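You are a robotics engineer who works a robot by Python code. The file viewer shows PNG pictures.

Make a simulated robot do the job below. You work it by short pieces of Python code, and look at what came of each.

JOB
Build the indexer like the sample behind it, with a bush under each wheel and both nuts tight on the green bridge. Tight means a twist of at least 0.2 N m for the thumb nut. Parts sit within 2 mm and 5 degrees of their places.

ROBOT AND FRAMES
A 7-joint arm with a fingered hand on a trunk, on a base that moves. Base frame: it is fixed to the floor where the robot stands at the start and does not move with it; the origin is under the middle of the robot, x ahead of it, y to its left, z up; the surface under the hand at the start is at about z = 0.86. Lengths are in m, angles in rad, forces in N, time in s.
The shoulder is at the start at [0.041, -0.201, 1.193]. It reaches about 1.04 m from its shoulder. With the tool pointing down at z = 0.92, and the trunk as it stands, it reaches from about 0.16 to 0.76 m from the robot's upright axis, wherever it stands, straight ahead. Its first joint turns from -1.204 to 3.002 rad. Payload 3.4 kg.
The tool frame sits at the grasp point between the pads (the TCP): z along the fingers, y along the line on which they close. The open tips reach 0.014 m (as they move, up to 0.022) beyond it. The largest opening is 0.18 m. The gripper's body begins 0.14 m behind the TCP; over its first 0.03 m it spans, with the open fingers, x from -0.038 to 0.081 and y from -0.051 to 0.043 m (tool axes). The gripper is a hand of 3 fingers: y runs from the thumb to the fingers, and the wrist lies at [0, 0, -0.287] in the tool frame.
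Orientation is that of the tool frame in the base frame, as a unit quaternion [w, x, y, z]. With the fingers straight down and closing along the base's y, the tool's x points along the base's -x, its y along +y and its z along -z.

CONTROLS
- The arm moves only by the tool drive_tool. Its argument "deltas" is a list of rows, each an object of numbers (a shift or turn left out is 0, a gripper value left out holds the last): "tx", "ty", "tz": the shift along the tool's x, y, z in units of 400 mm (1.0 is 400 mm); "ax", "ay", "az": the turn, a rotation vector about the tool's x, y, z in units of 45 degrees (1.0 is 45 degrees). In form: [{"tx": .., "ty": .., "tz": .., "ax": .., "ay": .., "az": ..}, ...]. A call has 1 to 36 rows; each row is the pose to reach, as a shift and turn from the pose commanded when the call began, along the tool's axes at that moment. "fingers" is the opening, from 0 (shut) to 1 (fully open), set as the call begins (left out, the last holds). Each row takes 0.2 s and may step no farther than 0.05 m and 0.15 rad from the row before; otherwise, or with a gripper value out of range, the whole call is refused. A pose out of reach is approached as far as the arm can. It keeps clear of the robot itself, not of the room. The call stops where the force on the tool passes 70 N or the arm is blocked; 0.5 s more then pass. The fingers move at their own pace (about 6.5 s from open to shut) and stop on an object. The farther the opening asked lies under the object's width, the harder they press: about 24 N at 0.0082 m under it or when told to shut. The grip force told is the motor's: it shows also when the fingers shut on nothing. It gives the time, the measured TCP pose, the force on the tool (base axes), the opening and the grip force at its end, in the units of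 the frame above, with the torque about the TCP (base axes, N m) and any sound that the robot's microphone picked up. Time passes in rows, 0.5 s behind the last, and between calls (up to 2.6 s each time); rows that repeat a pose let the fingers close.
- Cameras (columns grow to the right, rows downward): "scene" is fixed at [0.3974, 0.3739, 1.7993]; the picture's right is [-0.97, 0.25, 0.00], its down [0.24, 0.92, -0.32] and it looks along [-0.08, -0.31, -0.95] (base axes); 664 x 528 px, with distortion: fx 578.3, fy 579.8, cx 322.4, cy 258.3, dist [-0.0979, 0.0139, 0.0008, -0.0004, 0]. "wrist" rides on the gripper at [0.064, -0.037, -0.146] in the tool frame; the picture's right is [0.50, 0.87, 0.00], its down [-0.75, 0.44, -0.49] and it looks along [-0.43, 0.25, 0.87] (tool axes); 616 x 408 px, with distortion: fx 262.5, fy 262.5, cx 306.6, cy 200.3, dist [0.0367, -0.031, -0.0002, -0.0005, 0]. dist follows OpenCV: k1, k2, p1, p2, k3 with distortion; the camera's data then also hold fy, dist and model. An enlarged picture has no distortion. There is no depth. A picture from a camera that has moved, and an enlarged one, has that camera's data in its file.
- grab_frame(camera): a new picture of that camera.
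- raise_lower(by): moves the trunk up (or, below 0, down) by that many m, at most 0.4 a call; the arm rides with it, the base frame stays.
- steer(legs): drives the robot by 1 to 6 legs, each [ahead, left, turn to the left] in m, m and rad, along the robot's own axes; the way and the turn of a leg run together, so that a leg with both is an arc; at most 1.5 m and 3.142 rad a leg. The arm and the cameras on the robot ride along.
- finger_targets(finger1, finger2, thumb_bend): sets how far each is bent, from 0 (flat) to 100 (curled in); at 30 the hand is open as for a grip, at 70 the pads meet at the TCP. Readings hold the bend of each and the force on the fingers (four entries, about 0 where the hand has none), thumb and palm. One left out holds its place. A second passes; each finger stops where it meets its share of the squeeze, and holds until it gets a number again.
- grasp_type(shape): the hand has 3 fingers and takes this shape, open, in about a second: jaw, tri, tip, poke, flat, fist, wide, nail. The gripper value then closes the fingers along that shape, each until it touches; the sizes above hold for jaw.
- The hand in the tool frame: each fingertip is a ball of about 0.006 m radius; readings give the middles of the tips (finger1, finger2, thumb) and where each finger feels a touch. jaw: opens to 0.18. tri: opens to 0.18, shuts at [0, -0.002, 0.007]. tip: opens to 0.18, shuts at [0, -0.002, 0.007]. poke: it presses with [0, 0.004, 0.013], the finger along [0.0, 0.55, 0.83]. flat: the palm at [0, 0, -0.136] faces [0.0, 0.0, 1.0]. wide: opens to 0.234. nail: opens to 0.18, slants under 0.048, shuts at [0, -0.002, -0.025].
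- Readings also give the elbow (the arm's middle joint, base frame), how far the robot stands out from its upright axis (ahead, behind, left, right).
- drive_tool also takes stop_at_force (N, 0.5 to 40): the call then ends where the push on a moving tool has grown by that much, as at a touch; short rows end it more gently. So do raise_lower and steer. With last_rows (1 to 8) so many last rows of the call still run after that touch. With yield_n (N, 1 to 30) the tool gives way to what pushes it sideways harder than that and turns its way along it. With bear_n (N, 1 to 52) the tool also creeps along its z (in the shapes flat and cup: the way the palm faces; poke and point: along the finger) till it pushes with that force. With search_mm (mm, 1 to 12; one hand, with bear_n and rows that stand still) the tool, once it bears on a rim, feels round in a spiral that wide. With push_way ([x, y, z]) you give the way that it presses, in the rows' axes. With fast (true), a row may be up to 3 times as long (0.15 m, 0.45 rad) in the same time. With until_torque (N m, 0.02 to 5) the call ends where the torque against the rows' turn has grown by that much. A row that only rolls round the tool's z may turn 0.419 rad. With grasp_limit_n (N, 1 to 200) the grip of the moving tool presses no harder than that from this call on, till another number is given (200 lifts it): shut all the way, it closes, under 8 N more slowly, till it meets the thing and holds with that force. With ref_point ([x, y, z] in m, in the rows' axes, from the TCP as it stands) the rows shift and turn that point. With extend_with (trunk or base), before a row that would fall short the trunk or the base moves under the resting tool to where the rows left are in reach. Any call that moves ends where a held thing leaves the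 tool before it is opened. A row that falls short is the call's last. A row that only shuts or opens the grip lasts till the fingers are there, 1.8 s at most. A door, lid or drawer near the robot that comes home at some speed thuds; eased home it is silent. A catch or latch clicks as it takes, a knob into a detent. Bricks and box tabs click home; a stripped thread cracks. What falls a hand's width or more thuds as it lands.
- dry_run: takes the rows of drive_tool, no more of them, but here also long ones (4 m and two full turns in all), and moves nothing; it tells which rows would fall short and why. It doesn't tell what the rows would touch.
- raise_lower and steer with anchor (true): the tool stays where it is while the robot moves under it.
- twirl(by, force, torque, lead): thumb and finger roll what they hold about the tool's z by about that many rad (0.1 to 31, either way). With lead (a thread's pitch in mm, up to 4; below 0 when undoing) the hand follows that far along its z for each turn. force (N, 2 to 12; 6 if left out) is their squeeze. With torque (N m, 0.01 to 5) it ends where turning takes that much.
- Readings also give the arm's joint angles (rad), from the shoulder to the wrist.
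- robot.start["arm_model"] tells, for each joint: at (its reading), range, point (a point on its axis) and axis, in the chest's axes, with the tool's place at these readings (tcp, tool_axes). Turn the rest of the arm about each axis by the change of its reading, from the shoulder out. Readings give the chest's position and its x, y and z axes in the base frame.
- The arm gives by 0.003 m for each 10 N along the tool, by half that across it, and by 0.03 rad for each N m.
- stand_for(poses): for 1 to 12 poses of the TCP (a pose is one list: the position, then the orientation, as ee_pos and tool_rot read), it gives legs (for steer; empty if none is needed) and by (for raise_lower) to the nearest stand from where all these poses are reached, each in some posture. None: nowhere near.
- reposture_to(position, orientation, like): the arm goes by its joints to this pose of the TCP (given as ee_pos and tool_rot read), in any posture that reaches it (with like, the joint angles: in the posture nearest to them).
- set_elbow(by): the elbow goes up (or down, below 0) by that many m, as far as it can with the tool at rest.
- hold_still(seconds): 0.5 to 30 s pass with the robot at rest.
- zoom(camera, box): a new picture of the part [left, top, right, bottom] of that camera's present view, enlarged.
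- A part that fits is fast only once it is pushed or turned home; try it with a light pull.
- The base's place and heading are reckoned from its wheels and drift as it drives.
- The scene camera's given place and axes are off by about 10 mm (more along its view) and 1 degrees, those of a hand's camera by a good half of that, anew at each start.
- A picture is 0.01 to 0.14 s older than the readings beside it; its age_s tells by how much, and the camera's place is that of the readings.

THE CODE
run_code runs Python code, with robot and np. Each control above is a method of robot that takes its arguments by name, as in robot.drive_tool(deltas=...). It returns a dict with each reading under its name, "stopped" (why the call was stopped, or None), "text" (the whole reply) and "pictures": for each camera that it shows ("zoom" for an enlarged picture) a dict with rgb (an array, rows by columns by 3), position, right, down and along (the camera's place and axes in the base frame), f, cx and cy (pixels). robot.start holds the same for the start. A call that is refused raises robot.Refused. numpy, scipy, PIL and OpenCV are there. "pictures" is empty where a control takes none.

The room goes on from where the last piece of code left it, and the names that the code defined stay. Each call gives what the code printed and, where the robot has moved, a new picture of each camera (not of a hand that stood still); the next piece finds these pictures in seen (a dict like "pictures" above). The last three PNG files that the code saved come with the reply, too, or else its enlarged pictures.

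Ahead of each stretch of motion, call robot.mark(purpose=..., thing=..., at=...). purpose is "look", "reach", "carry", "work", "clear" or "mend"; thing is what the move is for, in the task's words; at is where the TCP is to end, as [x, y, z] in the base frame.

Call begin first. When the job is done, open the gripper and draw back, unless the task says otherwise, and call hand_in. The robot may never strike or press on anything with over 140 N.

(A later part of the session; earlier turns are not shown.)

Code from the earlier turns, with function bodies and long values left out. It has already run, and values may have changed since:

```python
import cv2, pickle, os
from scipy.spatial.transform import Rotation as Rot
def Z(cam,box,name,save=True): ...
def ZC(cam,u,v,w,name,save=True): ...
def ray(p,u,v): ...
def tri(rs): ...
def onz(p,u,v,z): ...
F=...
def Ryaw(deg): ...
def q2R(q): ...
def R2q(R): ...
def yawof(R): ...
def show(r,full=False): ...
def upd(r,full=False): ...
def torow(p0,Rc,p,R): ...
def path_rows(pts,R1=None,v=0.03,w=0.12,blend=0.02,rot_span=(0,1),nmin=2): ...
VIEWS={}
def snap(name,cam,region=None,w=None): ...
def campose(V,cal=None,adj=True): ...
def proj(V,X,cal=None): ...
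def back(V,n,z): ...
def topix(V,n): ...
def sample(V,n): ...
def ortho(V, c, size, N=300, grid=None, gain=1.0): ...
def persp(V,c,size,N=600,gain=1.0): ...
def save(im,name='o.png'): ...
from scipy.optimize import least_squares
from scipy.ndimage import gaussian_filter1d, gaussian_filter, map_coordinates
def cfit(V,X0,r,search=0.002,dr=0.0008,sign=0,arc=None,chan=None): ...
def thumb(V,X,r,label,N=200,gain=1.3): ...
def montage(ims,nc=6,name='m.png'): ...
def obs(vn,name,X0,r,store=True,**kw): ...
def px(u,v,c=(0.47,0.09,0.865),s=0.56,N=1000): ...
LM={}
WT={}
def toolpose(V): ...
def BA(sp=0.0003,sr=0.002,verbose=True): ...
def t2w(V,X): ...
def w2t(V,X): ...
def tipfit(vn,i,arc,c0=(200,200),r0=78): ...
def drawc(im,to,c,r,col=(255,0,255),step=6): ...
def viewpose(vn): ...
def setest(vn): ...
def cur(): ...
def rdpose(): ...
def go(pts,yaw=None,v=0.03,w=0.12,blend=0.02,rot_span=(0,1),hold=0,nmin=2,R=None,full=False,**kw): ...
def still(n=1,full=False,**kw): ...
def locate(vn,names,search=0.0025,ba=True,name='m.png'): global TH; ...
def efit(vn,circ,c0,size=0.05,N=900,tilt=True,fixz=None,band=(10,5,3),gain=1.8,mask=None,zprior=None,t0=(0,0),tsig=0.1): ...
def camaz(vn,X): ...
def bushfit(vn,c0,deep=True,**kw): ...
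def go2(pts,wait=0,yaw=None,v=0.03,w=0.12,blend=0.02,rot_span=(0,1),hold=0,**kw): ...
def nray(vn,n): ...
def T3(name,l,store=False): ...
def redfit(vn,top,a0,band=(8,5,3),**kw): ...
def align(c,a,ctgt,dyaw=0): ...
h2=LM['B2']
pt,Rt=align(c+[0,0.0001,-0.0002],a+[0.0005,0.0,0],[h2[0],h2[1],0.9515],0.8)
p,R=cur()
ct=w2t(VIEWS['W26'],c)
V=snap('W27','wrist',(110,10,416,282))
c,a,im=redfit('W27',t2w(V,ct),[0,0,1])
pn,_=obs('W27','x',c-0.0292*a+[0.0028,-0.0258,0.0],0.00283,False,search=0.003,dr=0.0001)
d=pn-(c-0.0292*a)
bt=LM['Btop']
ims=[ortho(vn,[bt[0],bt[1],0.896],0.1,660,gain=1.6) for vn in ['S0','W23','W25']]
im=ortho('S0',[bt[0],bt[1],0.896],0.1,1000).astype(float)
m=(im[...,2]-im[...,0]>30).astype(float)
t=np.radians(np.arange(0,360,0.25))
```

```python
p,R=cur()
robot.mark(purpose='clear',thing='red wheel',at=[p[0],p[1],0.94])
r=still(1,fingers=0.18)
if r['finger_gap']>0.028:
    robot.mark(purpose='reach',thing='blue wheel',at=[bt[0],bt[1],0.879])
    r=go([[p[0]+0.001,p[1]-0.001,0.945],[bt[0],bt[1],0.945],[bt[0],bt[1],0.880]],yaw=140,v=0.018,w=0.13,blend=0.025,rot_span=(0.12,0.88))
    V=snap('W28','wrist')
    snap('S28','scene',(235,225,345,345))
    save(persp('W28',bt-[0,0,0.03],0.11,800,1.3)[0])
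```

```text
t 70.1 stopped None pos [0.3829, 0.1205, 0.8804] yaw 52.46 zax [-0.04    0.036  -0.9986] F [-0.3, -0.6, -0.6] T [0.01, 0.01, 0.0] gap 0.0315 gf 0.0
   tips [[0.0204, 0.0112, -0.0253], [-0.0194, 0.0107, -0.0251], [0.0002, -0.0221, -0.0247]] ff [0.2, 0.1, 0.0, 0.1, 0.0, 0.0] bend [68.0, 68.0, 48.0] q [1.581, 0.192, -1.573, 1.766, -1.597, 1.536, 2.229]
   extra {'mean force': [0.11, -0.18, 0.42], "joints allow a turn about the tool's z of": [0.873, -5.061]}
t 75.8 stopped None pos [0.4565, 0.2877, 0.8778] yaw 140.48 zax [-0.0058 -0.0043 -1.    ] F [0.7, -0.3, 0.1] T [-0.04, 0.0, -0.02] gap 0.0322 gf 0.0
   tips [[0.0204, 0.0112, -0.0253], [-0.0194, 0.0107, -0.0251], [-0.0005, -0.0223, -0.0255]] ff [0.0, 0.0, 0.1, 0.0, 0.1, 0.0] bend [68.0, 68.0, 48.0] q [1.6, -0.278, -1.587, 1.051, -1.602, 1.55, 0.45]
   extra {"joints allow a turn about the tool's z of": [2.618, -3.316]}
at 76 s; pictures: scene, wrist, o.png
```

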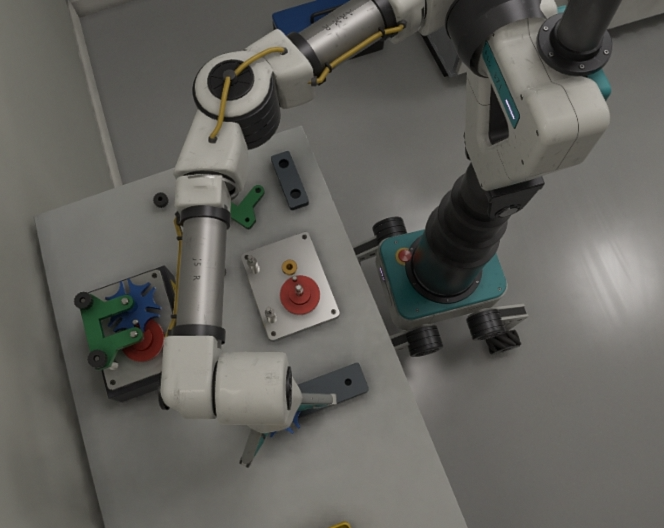

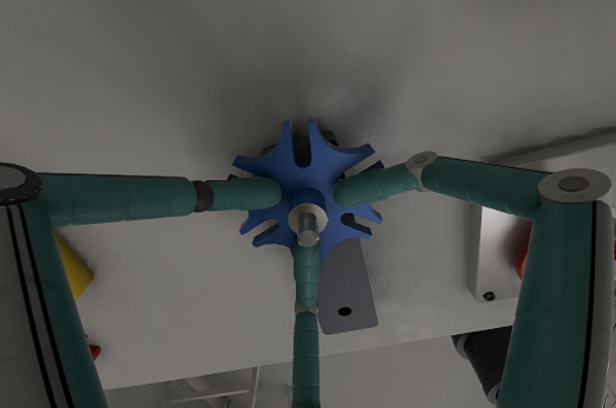

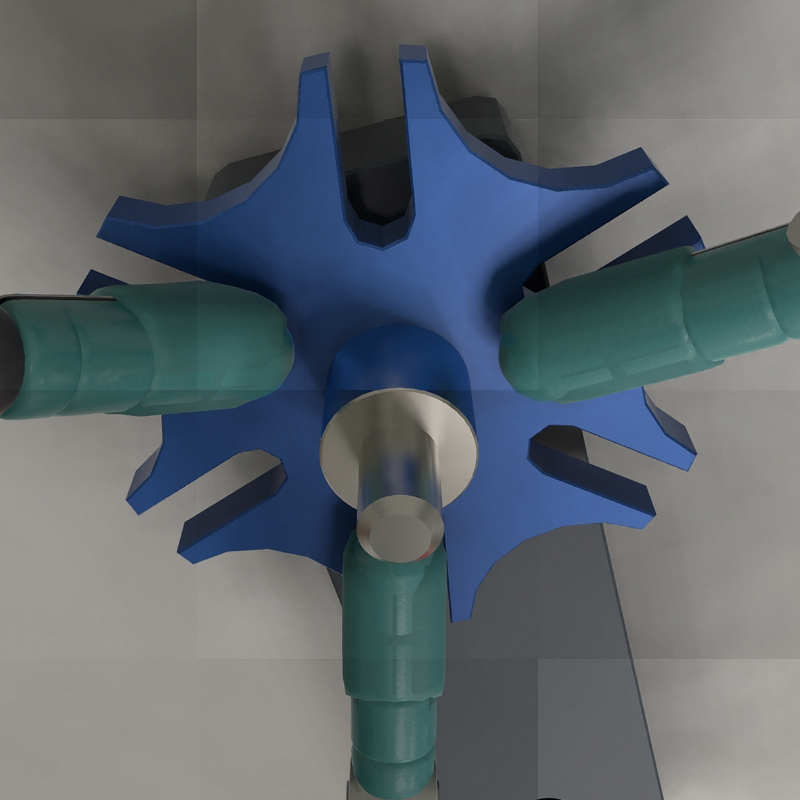

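```python
def gfit(vn,loc,nrm,mode,c0,R0_,size,N=1000,band=(12,8,5,3),gain=1.6,cc=None,zsig=0.01,tsig=0.1,tealmask=True,gmin=0.02):
    """6-dof edge fit. loc: edge points, nrm: outward level normals; mode 0 always seen, 1 seen if facing away, -1 if facing the camera"""
    V=VIEWS[vn];c0=np.array(c0,float);im,to,fr=persp(V,c0 if cc is None else cc,size,N,gain);f=np.sqrt(im.astype(float)+4)
    f=np.stack([gaussian_filter(f[...,k],1.3) for k in range(3)],-1);I=im.astype(float)
    teal=(I[...,1]>1.35*I[...,0]+3)&(I[...,2]>0.8*I[...,1])&(I[...,2]<1.15*I[...,1])
    teal=cv2.morphologyEx(teal.astype(np.uint8),cv2.MORPH_OPEN,np.ones((9,9)));teal=cv2.dilate(teal,np.ones((19,19)))
    o_=campose(V)[0];fac=((o_-(c0+loc@R0_.T))*(nrm@R0_.T)).sum(1)
    sel=(mode==0)|(mode==2)|((mode==1)&(fac<0))|((mode==-1)&(fac>0.01));loc=loc[sel];nrm=nrm[sel];md=mode[sel]
    tan=np.cross([0,0,1.],nrm)
    W=lambda a,l:a[:3]+l@(Rot.from_rotvec(a[3:]).as_matrix()@R0_).T
    a=np.r_[c0,0,0,0]
    for bd in band:
        P=to(W(a,loc));T=to(W(a,loc+1e-5*tan))-P;T/=np.linalg.norm(T,axis=1)[:,None];n=np.stack([T[:,1],-T[:,0]],-1)
        o=np.arange(-bd,bd+.01,0.25);Q=P[:,None]+o[None,:,None]*n[:,None]
        pr=np.stack([map_coordinates(f[...,k],[Q[...,1],Q[...,0]],order=1,mode='nearest') for k in range(3)],-1)
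        g=np.linalg.norm(np.gradient(pr,axis=1),axis=-1)*np.exp(-0.5*(o/bd)**2);k=g.argmax(1)
        E=Q[np.arange(len(k)),k];ok=(k>0)&(k<len(o)-1)&((md==2)|(map_coordinates(teal,[E[:,1],E[:,0]],order=0,cval=1)==0))&(g.max(1)>gmin)
        res=lambda a:np.r_[((to(W(a,loc[ok]))-E[ok])*n[ok]).sum(1),a[3:5]/tsig,(a[2]-c0[2])/zsig]
        s=least_squares(res,a,loss='soft_l1',x_scale=[1e-3]*3+[.03]*3);a=s.x
    for p in to(W(a,loc[ok])): cv2.circle(im,(int(round(p[0]*16)),int(round(p[1]*16))),14,(255,0,255),-1,cv2.LINE_AA,4)
    Rn=Rot.from_rotvec(a[3:]).as_matrix()@R0_
    print(vn,'c',a[:3],'axis',Rn[:,2],'yaw %.2f'%np.degrees(np.arctan2(Rn[1,0]-Rn[0,1],Rn[0,0]+Rn[1,1])),'rms %.2f'%np.sqrt(np.mean(s.fun**2)),'n',ok.sum(),'/',len(ok),'tool',w2t(V,a[:3]) if V['cam']=='wrist' else '')
    return a[:3],Rn,im
def circ3(c,r,mode,step=4,inward=False):
    t=np.radians(np.arange(0,360,step));n=np.stack([np.cos(t),np.sin(t),0*t],-1)
    return np.array(c)+r*n,(-n if inward else n),np.full(len(t),mode)
def cat(l): return tuple(np.concatenate([a[k] for a in l]) for k in range(3))
Rz=lambda d:Rot.from_euler('z',d,degrees=True).as_matrix()
# blue outline, in the wheel's frame (slot along +x, origin on the top face)
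a_=(np.arange(1000)-499.5)*1e-4;XX,YY=np.meshgrid(a_,a_);acc=0
for k in range(6):
    X=np.stack([XX,YY,0*XX],-1)@Rz(-3.77+60*k).T+[bt[0],bt[1],0.896];s_=sample(VIEWS['S0'],proj(VIEWS['S0'],X));acc=acc+((s_[...,2]-s_[...,0])>22)
m=gaussian_filter((acc>=4).astype(float),1.5)
cs=max(cv2.findContours((m>0.5).astype(np.uint8),cv2.RETR_EXTERNAL,cv2.CHAIN_APPROX_NONE)[0],key=len)[::8,0]
gy,gx=np.gradient(gaussian_filter(m,3));nn=-np.stack([gx[cs[:,1],cs[:,0]],gy[cs[:,1],cs[:,0]],0*cs[:,0]],-1);nn/=np.linalg.norm(nn,axis=1)[:,None]
pl=np.stack([a_[cs[:,0]],a_[cs[:,1]],0*cs[:,0]-0.0003],-1)+nn*5e-5
BLUE=cat([(pl,nn,np.ones(len(pl),int)),circ3([0,0,0.0333],0.00348,2,6),circ3([0,0,0.0318],0.005,2,6),circ3([0,0,0.0167],0.01,0,3)])
locate('W28',['scC','Btop'],name='m0.png',search=0.003)
bt=LM['Btop'];print(bt)
cb,Rb,im=gfit('W28',*BLUE,[bt[0],bt[1],0.896],Rz(-3.77),0.11);save(im)
```

```text
W28 scC [0.3377 0.1584 0.8778] r 4.24 e 0.11 ok 0.93
W28 Btop [0.4591 0.2876 0.9291] r 3.48 e 0.03 ok 0.96
cost 57.47291614475418 n 503 wrist [-0.934  -3.1578 -0.2974 -6.1481  4.0084 -6.8647] +- [0.3116 0.2959 0.4538 1.1547 1.3027 1.2401]
scene [ -2.3033   2.7003  -4.6815  12.1074 -11.3781  -0.3811]
est W28 [0.4568 0.288  0.8777] yaw 140.34 [-0.0084 -0.0028 -1.    ]
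[0.459  0.2875 0.9291]
W28 c [0.459  0.2875 0.8959] axis [ 0.002  -0.0007  1.    ] yaw -3.83 rms 0.75 n 464 / 598 tool [ 0.0019 -0.0008 -0.0182]
at 76 s; pictures: m0.png, o.png
```

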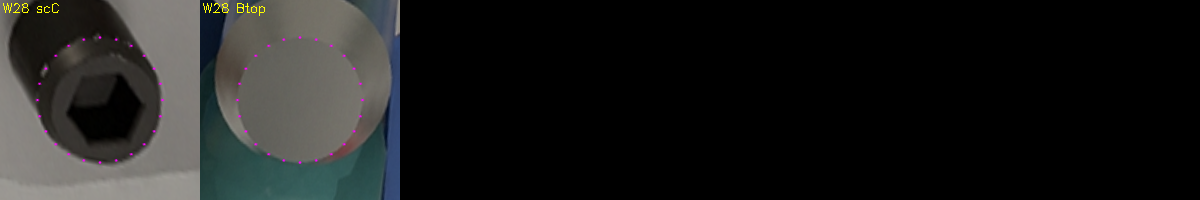

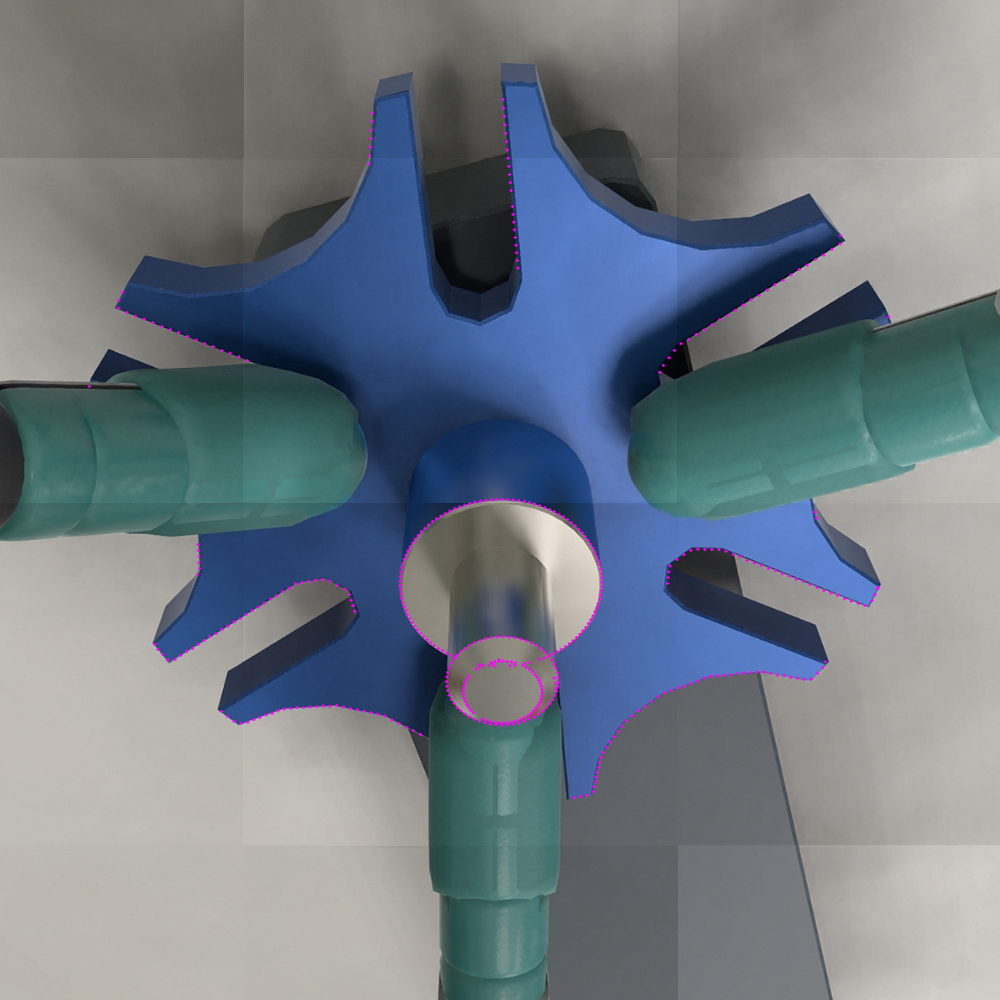

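```python
p,R=cur()
r=go([p+R@np.array([0.0012,-0.0009,-0.0018])],nmin=1,hold=4,fingers=0.0,grasp_limit_n=12)
V=snap('W29','wrist',(205,100,409,304))
cb,Rb,im=gfit('W29',*BLUE,t2w(V,[0.0006,0,-0.0164]),Rz(-3.77),0.11,band=(20,12,8,5,3));save(im,'o1.png')
ct=w2t(V,cb);h1=LM['B1']
if r['gripper_force']>10 and np.hypot(*r['mean force'][:2])<2.5:
    p,R=cur()
    robot.mark(purpose='carry',thing='blue wheel',at=[h1[0],h1[1],0.8815])
    r=go([[p[0],p[1],0.968],[h1[0],h1[1],0.968],[h1[0],h1[1],0.929]],yaw=yawof(R)-19.0,v=0.017,blend=0.035,rot_span=(0.2,0.85))
    V=snap('W30','wrist')
    save(persp('W30',h1+[0,0,0.05],0.13,900,1.3)[0])
```

```text
t 77.1 stopped None pos [0.4589, 0.2878, 0.8788] yaw 140.38 zax [-0.0058 -0.0043 -1.    ] F [-0.5, 0.5, -0.4] T [0.03, 0.01, -0.02] gap 0.0158 gf 9.1
   tips [[0.0128, 0.0074, -0.0252], [-0.0128, 0.0081, -0.0253], [-0.0002, -0.0125, -0.0259]] ff [6.1, 6.9, 0.1, 0.1, 6.9, 0.1] bend [72.0, 72.0, 48.0] q [1.602, -0.278, -1.587, 1.044, -1.6, 1.552, 0.443]
   extra {'mean force': [0.01, -0.09, 0.44], 'touch': [[0.0091, 0.0048, -0.0249], [-0.0086, 0.0065, -0.0259], [-0.0013, -0.0091, -0.0254]], "joints allow a turn about the tool's z of": [2.618, -3.316]}
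W29 c [0.4584 0.2863 0.8948] axis [-0.0142 -0.0111  0.9998] yaw -2.08 rms 0.71 n 437 / 597 tool [-0.0001  0.0005 -0.0175]
at 77 s; pictures: scene, wrist, o1.png
```

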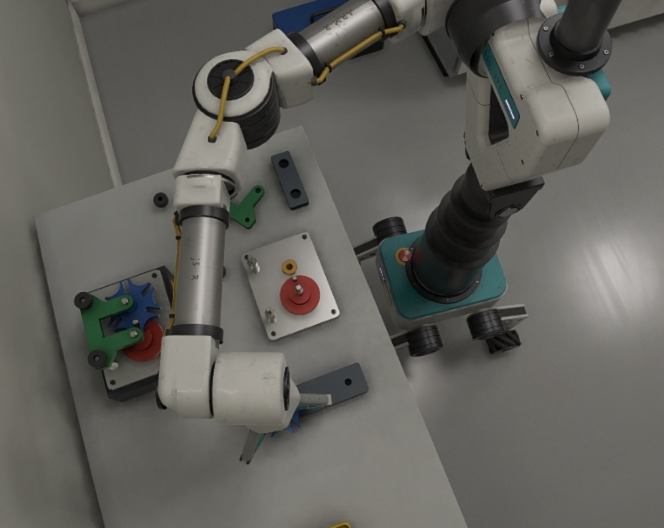

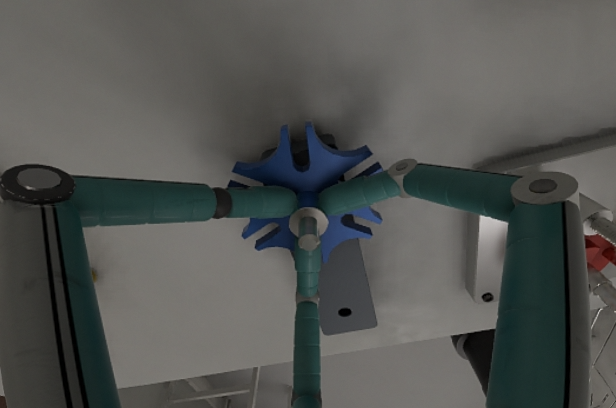

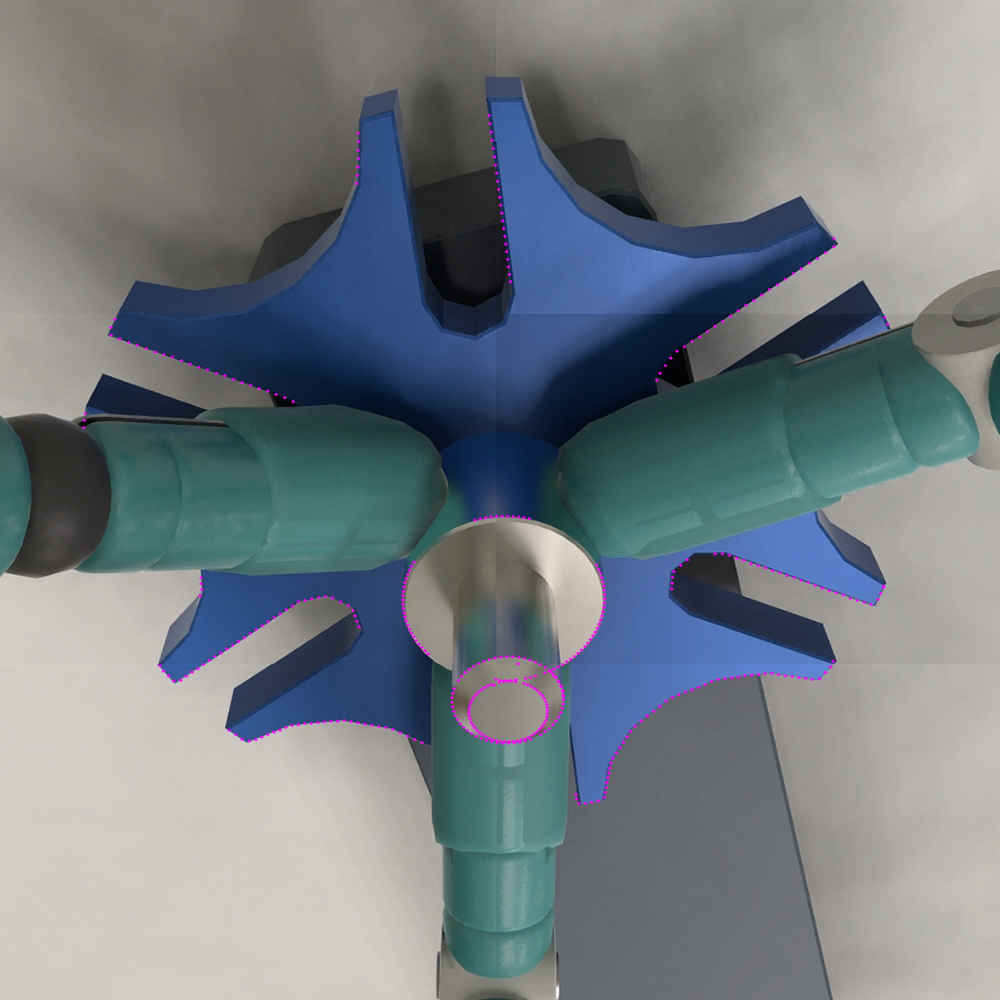

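```python
p,R=cur()
robot.mark(purpose='carry',thing='blue wheel',at=[h1[0],h1[1],0.881])
r=go([[p[0],p[1],0.968],[h1[0],h1[1],0.968],[h1[0],h1[1],0.929]],yaw=yawof(R)-20.8,v=0.017,blend=0.035,rot_span=(0.2,0.85))
V=snap('W30','wrist')
save(persp('W30',h1+[0,0,0.05],0.13,900,1.3)[0])
```

```text
t 83.6 stopped None pos [0.389, 0.0649, 0.9288] yaw 119.33 zax [ 0.0045 -0.0003 -1.    ] F [-0.3, -0.1, -1.7] T [-0.04, 0.02, 0.04] gap 0.0156 gf 11.9
   tips [[0.0107, 0.0072, -0.025], [-0.0131, 0.0077, -0.0245], [-0.0002, -0.0125, -0.0259]] ff [8.9, 10.8, 0.0, 0.1, 9.9, 0.0] bend [72.0, 72.0, 48.0] q [1.637, 0.302, -1.499, 1.874, -1.562, 1.642, 1.058]
   extra {'touch': [[0.008, 0.005, -0.0241], [-0.0102, 0.0052, -0.0231], [-0.0014, -0.0091, -0.0251]], "joints allow a turn about the tool's z of": [1.92, -4.014]}
at 84 s; pictures: scene, wrist, o.png
```

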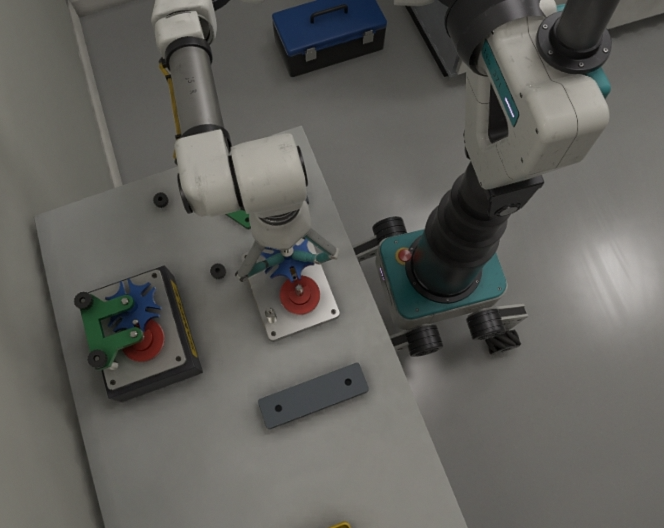

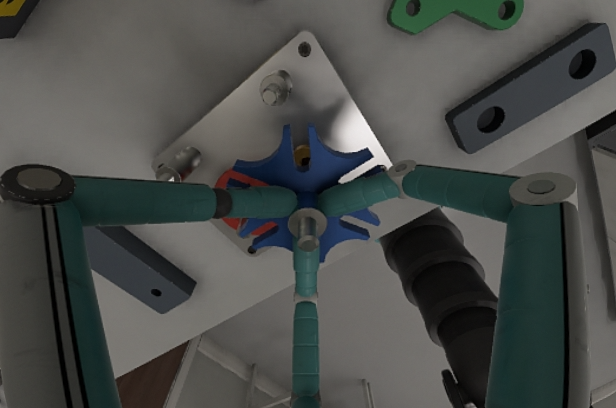

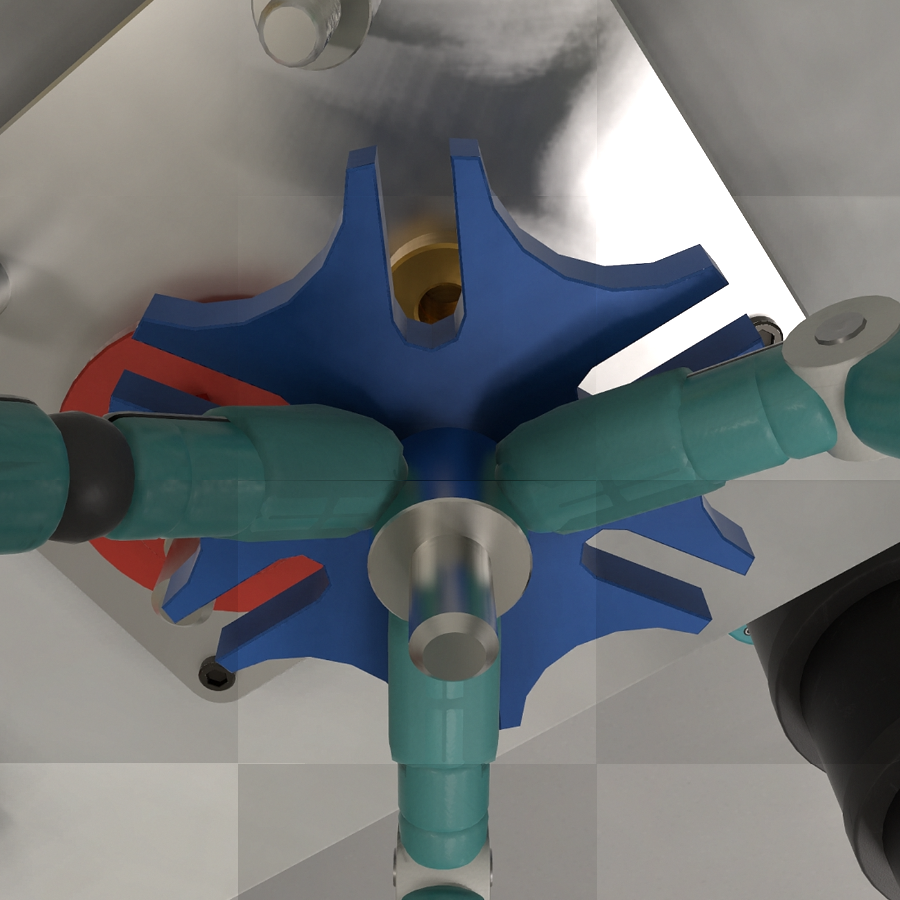

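```python
locate('W30',['scB','scC','st1','a2','s2'],name='m0.png')
V=VIEWS['W30']
cb,Rb,im=gfit('W30',*BLUE,t2w(V,[-0.0003,0.0005,-0.017]),Rz(37),0.11,band=(25,18,12,8,5,3));save(im,'o1.png')
TH=[]
rt2,_=obs('S28','x',LM['B2']+[0,0,0.048],0.00348,False,search=0.002,dr=0.0001)
pn,_=obs('S28','x',LM['B2']+[0.0024,-0.0259,0.0188],0.00283,False,search=0.002,dr=0.0001)
b1,_=obs('S28','B1',LM['B1'],0.01233,False,search=0.001,dr=0.0001)
montage(TH,3,'m1.png')
print(LM['B1'],LM['B2'],'bottom',cb-0.031*Rb[:,2]);d=pn-LM['B1'];print(np.degrees(np.arctan2(d[1],d[0])))
```

```text
W30 scB [0.4569 0.0299 0.8778] r 4.19 e 0.02 ok 1.00
W30 scC [0.3384 0.1577 0.8778] r 4.15 e 0.06 ok 0.80
W30 st1 [0.4482 0.054  0.9381] r 3.19 e 0.09 ok 0.93
W30 a2 [ 0.4125 -0.0904  0.8711] r 5.68 e 0.04 ok 0.85
W30 s2 [ 0.4426 -0.0396  0.8711] r 4.67 e 0.04 ok 0.83
cost 59.30930863849836 n 519 wrist [-0.9812 -3.1724 -0.2341 -6.3095  4.1784 -6.7276] +- [0.3039 0.2948 0.4555 1.1386 1.2499 1.218 ]
scene [ -2.444    2.7494  -4.6376  12.0775 -11.2672  -0.3572]
est W30 [0.3895 0.0666 0.9283] yaw 119.42 [ 0.0023 -0.0004 -1.    ]
W30 c [0.3891 0.067  0.9459] axis [-0.0379 -0.0063  0.9993] yaw 34.84 rms 0.61 n 430 / 597 tool [-0.0005  0.0001 -0.0176]
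S28 x [0.3838 0.1193 0.9312] r 3.52 e 0.03 ok 1.00
S28 x [0.3861 0.0933 0.902 ] r 2.86 e 0.02 ok 1.00
S28 B1 [0.3896 0.0668 0.8832] r 12.36 e 0.03 ok 1.00
[0.3896 0.0668 0.8832] [0.3839 0.119  0.8832] bottom [0.3903 0.0672 0.9149]
97.53807746216981
at 84 s; pictures: m0.png, o1.png, m1.png
```

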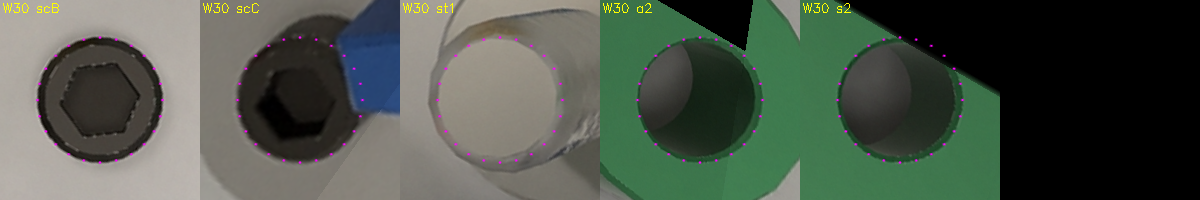

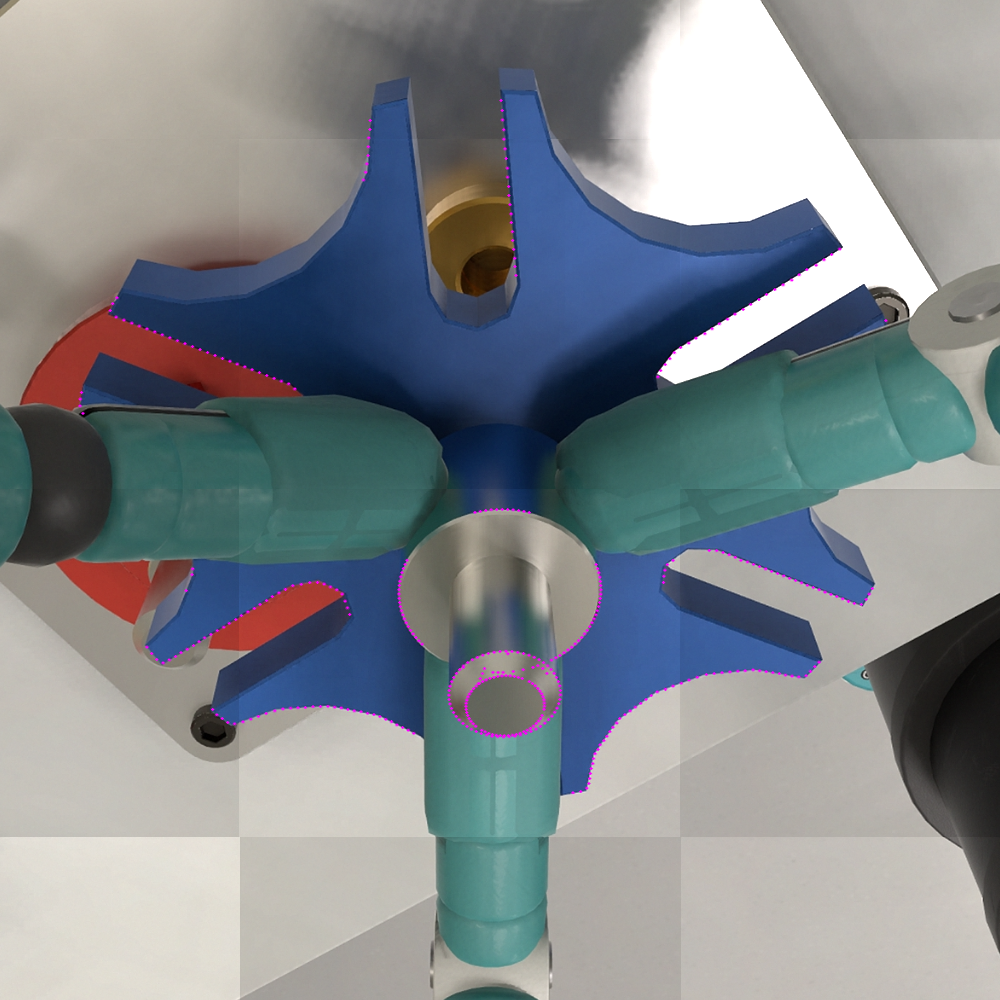

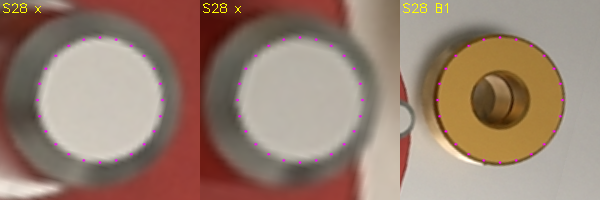

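```python
h1=LM['B1'];ct=w2t(VIEWS['W30'],cb)
pt,Rt=align(cb,Rb[:,2]-[0.002,-0.0007,0],[h1[0],h1[1],0.9182],2.5)
r=go([pt],R=Rt,v=0.005,w=0.03,rot_span=(0,0.7),stop_at_force=4)
V=snap('W31','wrist',(205,10,409,304))
locate('W31',['scB','scC','st1'],name='m0.png')
cb,Rb,im=gfit('W31',*BLUE,t2w(V,ct),Rz(37.3),0.11,band=(12,8,5,3));save(im,'o1.png')
print(LM['B1'],'bottom',cb-0.031*Rb[:,2]);rt_,_=obs('W31','x',rt2,0.00348,False,search=0.002,dr=0.0001)
```

```text
t 85.6 stopped None pos [0.3889, 0.0668, 0.9016] yaw 121.85 zax [-0.0324 -0.0048 -0.9995] F [0.3, -0.4, -1.3] T [-0.01, 0.0, -0.01] gap 0.0156 gf 11.5
   tips [[0.0107, 0.0072, -0.025], [-0.0131, 0.0077, -0.0245], [-0.0002, -0.013, -0.0247]] ff [9.1, 10.8, 0.0, 0.0, 9.2, 0.0] bend [72.0, 72.0, 48.0] q [1.59, 0.307, -1.527, 1.848, -1.581, 1.618, 0.986]
   extra {'touch': [[0.0084, 0.0051, -0.0244], [-0.0093, 0.0052, -0.0232], [-0.0004, -0.0084, -0.026]], "joints allow a turn about the tool's z of": [1.92, -3.84]}
W31 scB [0.457  0.0306 0.8777] r 4.18 e 0.02 ok 1.00
W31 scC [0.3388 0.1583 0.8777] r 4.16 e 0.07 ok 0.89
W31 st1 [0.4484 0.0547 0.938 ] r 3.21 e 0.08 ok 0.89
cost 61.96885187207213 n 531 wrist [-0.972  -3.1759 -0.1459 -6.3955  4.1422 -6.7529] +- [0.3019 0.2954 0.457  1.1347 1.2372 1.2176]
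scene [ -2.4026   2.8895  -4.5887  12.1028 -11.3162  -0.2894]
est W31 [0.3891 0.0663 0.9007] yaw 121.84 [-0.0326 -0.0013 -0.9995]
W31 c [0.3894 0.0667 0.9183] axis [ 0.0151 -0.0043  0.9999] yaw 37.48 rms 0.62 n 430 / 583 tool [-0.0005  0.0001 -0.0176]
[0.3896 0.0669 0.8831] bottom [0.3889 0.0668 0.8873]
W31 x [0.3839 0.1194 0.9312] r 3.47 e 0.04 ok 0.97
at 86 s; pictures: scene, wrist, m0.png, o1.png
```

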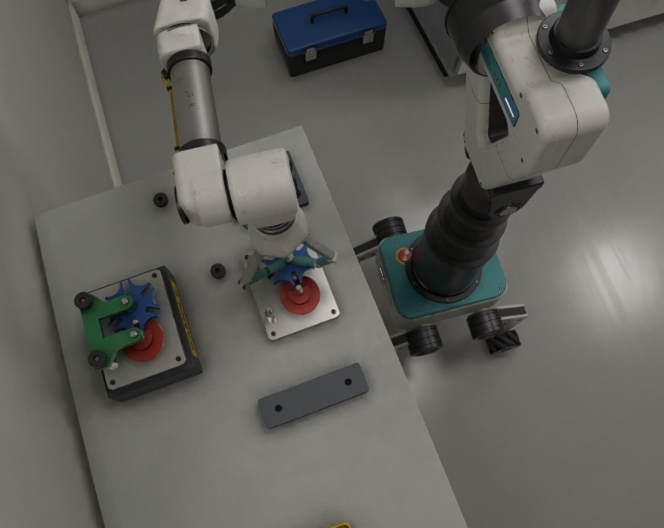

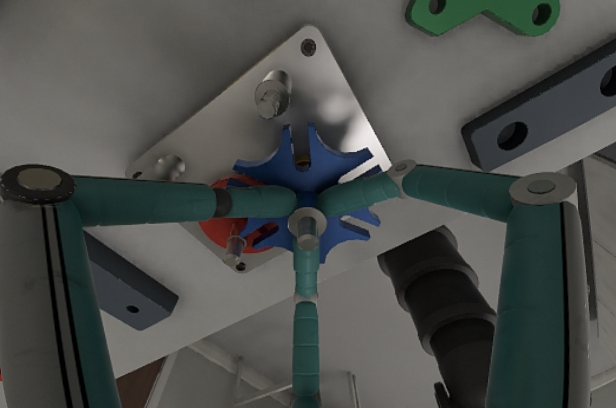

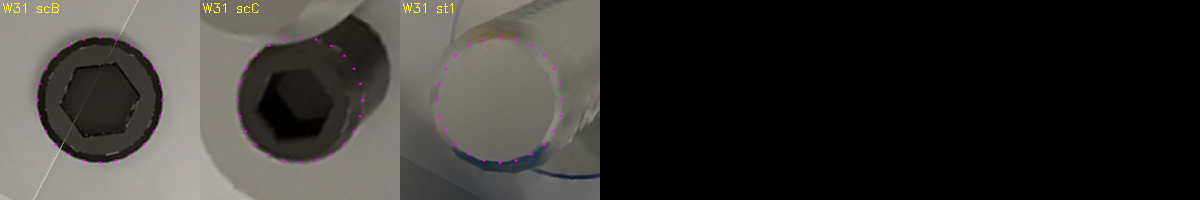

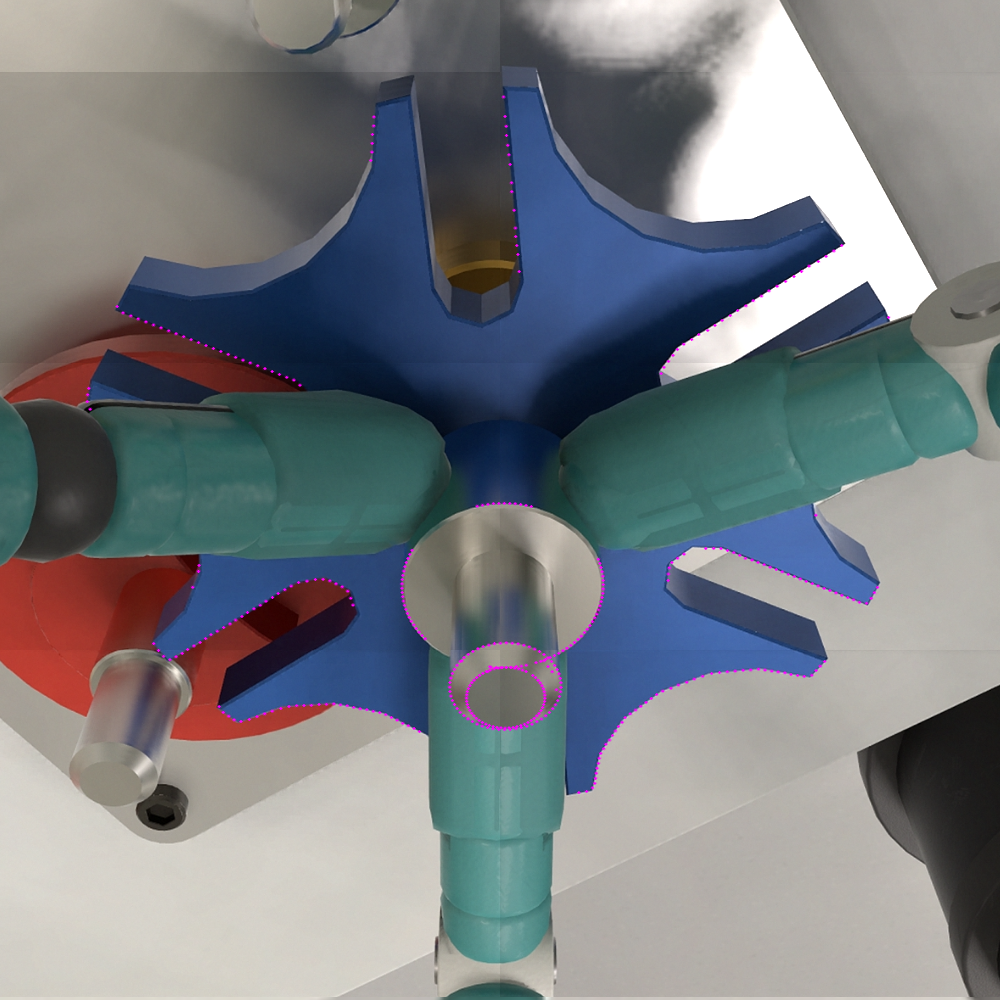

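```python
h1=LM['B1']
pt,Rt=align(cb,[0.008,-0.002,1],[h1[0]+0.0001,h1[1],cb[2]-0.002],0)
r=go([pt,pt+[0,0,-0.0192]],R=Rt,v=0.0025,blend=0.0005,rot_span=(0,0.15),hold=1,stop_at_force=5)
V=snap('W32','wrist',(205,10,409,304))
locate('W32',['scB','scC','st1'],name='m0.png')
cb,Rb,im=gfit('W32',*BLUE,t2w(V,ct),Rz(37.3),0.11,band=(12,8,5,3));save(im,'o1.png')
print(LM['B1'],'bottom',cb-0.031*Rb[:,2]);rt_,_=obs('W32','x',rt2,0.00348,False,search=0.002,dr=0.0001)
```

```text
t 88.7 stopped None pos [0.39, 0.0665, 0.8813] yaw 121.85 zax [-0.0253 -0.0043 -0.9997] F [0.0, 0.3, -1.3] T [0.01, 0.0, -0.03] gap 0.0157 gf 12.1
   tips [[0.0127, 0.0077, -0.0261], [-0.0129, 0.0068, -0.0261], [-0.0002, -0.013, -0.0247]] ff [9.3, 10.8, 0.0, 0.0, 10.3, 0.0] bend [72.0, 72.0, 48.0] q [1.564, 0.307, -1.55, 1.854, -1.623, 1.593, 0.99]
   extra {'touch': [[0.008, 0.0044, -0.024], [-0.01, 0.0052, -0.0236], [-0.0009, -0.0098, -0.0255]], "joints allow a turn about the tool's z of": [1.92, -3.84]}
W32 scB [0.4556 0.03   0.8776] r 4.18 e 0.02 ok 1.00
W32 scC [0.3373 0.1575 0.8776] r 4.27 e 0.08 ok 0.79
W32 st1 [0.447  0.0541 0.9379] r 3.24 e 0.09 ok 0.92
cost 63.00675491414573 n 543 wrist [-0.945  -3.1866 -0.1804 -6.4254  4.0572 -6.8289] +- [0.2993 0.2945 0.4532 1.1324 1.2272 1.2121]
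scene [ -2.3411   2.869   -4.5716  12.1036 -11.3625  -0.313 ]
est W32 [0.3891 0.0661 0.8799] yaw 121.87 [-0.025  -0.0018 -0.9997]
W32 c [0.3894 0.0665 0.8977] axis [ 0.0067 -0.0011  1.    ] yaw 39.03 rms 0.65 n 424 / 585 tool [-0.0004 -0.0001 -0.0177]
[0.3896 0.0669 0.8831] bottom [0.3892 0.0665 0.8667]
W32 x [0.3837 0.1192 0.9312] r 3.47 e 0.04 ok 0.90
at 89 s; pictures: scene, wrist, m0.png, o1.png
```

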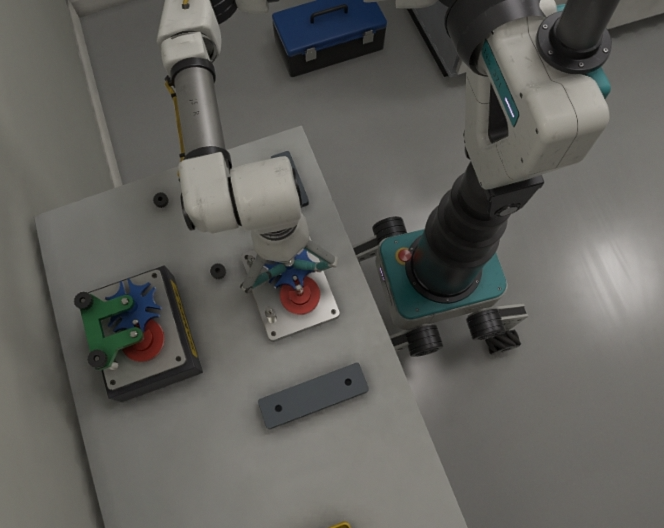

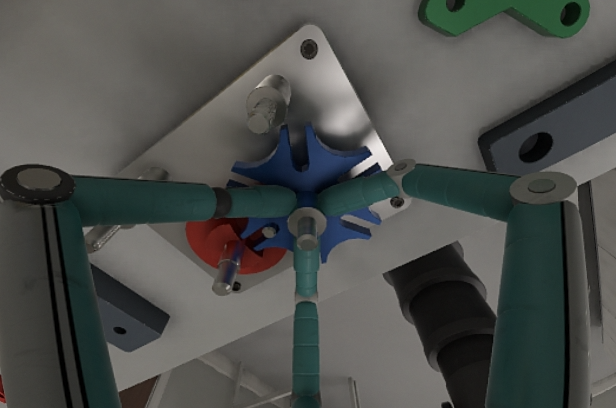

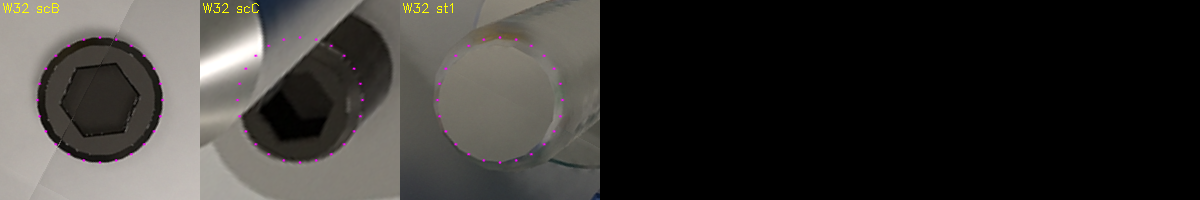

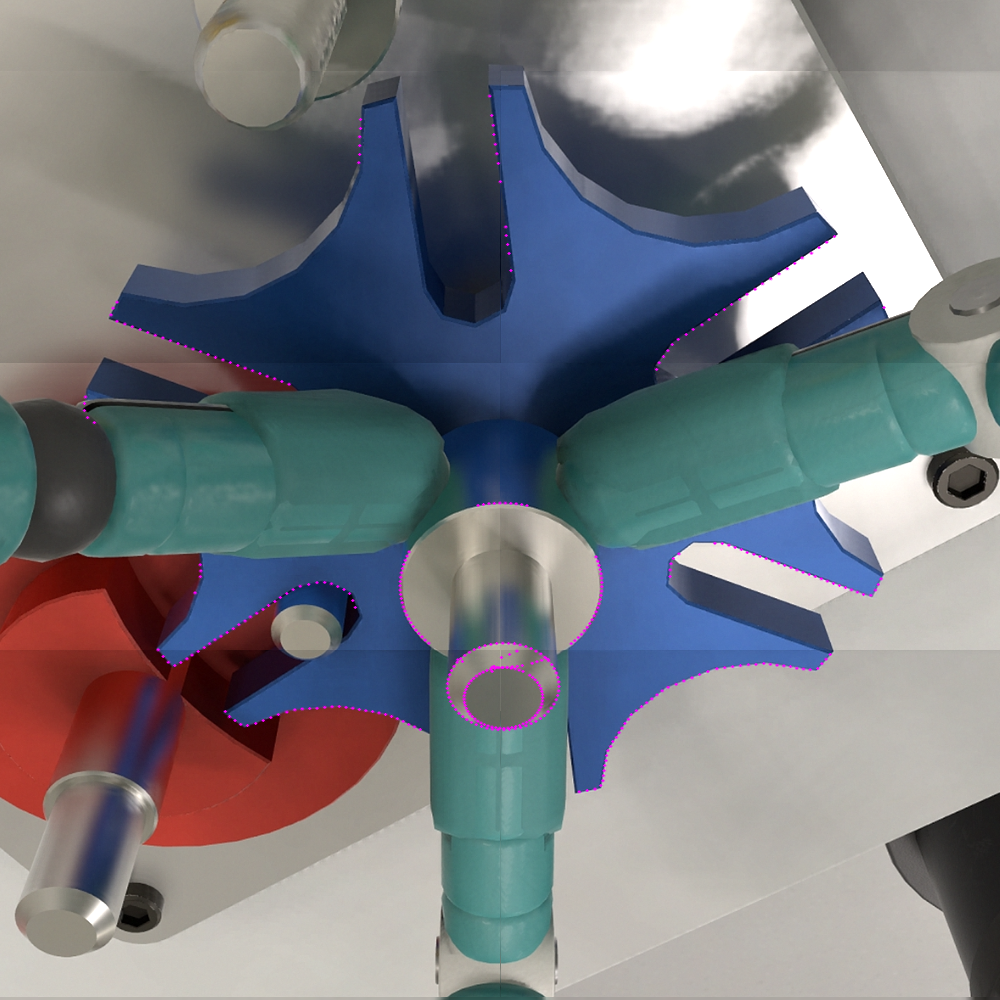

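```python
nz=lambda p,u,v:np.array([(u-p['cx'])/p['f'],(v-p['cy'])/p['f']])
SP={k:T3(k,[('S0',nz(*F[k][0])),('W0',nz(*F[k][1]))]) for k in ['S_blue','S_red','S_pin','S_scA','S_scC']}
ang=lambda d:np.degrees(np.arctan2(d[1],d[0]))
TH=[]
for k,r_ in [('S_blue',.00348),('S_red',.00348),('S_pin',.00283)]: SP[k],_=obs('S0','x',SP[k],r_,False,search=0.001,dr=0.0001)
print('centres',ang(SP['S_red']-SP['S_blue']),'pin from red',ang(SP['S_pin']-SP['S_red']),'top over screw',SP['S_blue'][2]-SP['S_scA'][2], 'mine',0.931-LM['scA'][2])
c_,R_,im=gfit('S0',BLUE[0][BLUE[2]==1],BLUE[1][BLUE[2]==1],BLUE[2][BLUE[2]==1],SP['S_blue']-[0,0,0.0333],Rz(36.3),0.11,band=(8,5,3),tsig=1e-4,zsig=1e-5);save(im)
pn,_=obs('W32','x',pn,0.00283,False,search=0.002,dr=0.0001);print('my pin',ang(pn-rt_),ang(LM['B1']-LM['B2']))
```

```text
S_blue [0.6383 0.0945 0.9904] [np.float64(0.09), np.float64(0.09)]
S_red [0.6329 0.146  0.9896] [np.float64(0.19), np.float64(0.19)]
S_pin [0.6357 0.1203 0.9616] [np.float64(0.04), np.float64(0.04)]
S_scA [0.6015 0.0457 0.937 ] [np.float64(0.4), np.float64(0.4)]
S_scC [0.5867 0.1853 0.9366] [np.float64(0.14), np.float64(0.14)]
S0 x [0.6391 0.0938 0.9904] r 3.50 e 0.04 ok 0.98
S0 x [0.6336 0.1456 0.9896] r 3.50 e 0.04 ok 0.97
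S0 x [0.6362 0.12   0.9616] r 2.86 e 0.04 ok 0.97
centres 96.02574805640154 pin from red -84.38142170505982 top over screw 0.053348177698614885 mine 0.053427220221567207
S0 c [0.6391 0.0939 0.9571] axis [-0.  0.  1.] yaw 36.26 rms 0.66 n 267 / 334 tool 
W32 x [0.3855 0.0933 0.902 ] r 2.82 e 0.04 ok 0.98
my pin -85.88254027118755 -83.77099877088554
at 89 s; pictures: o.png
```

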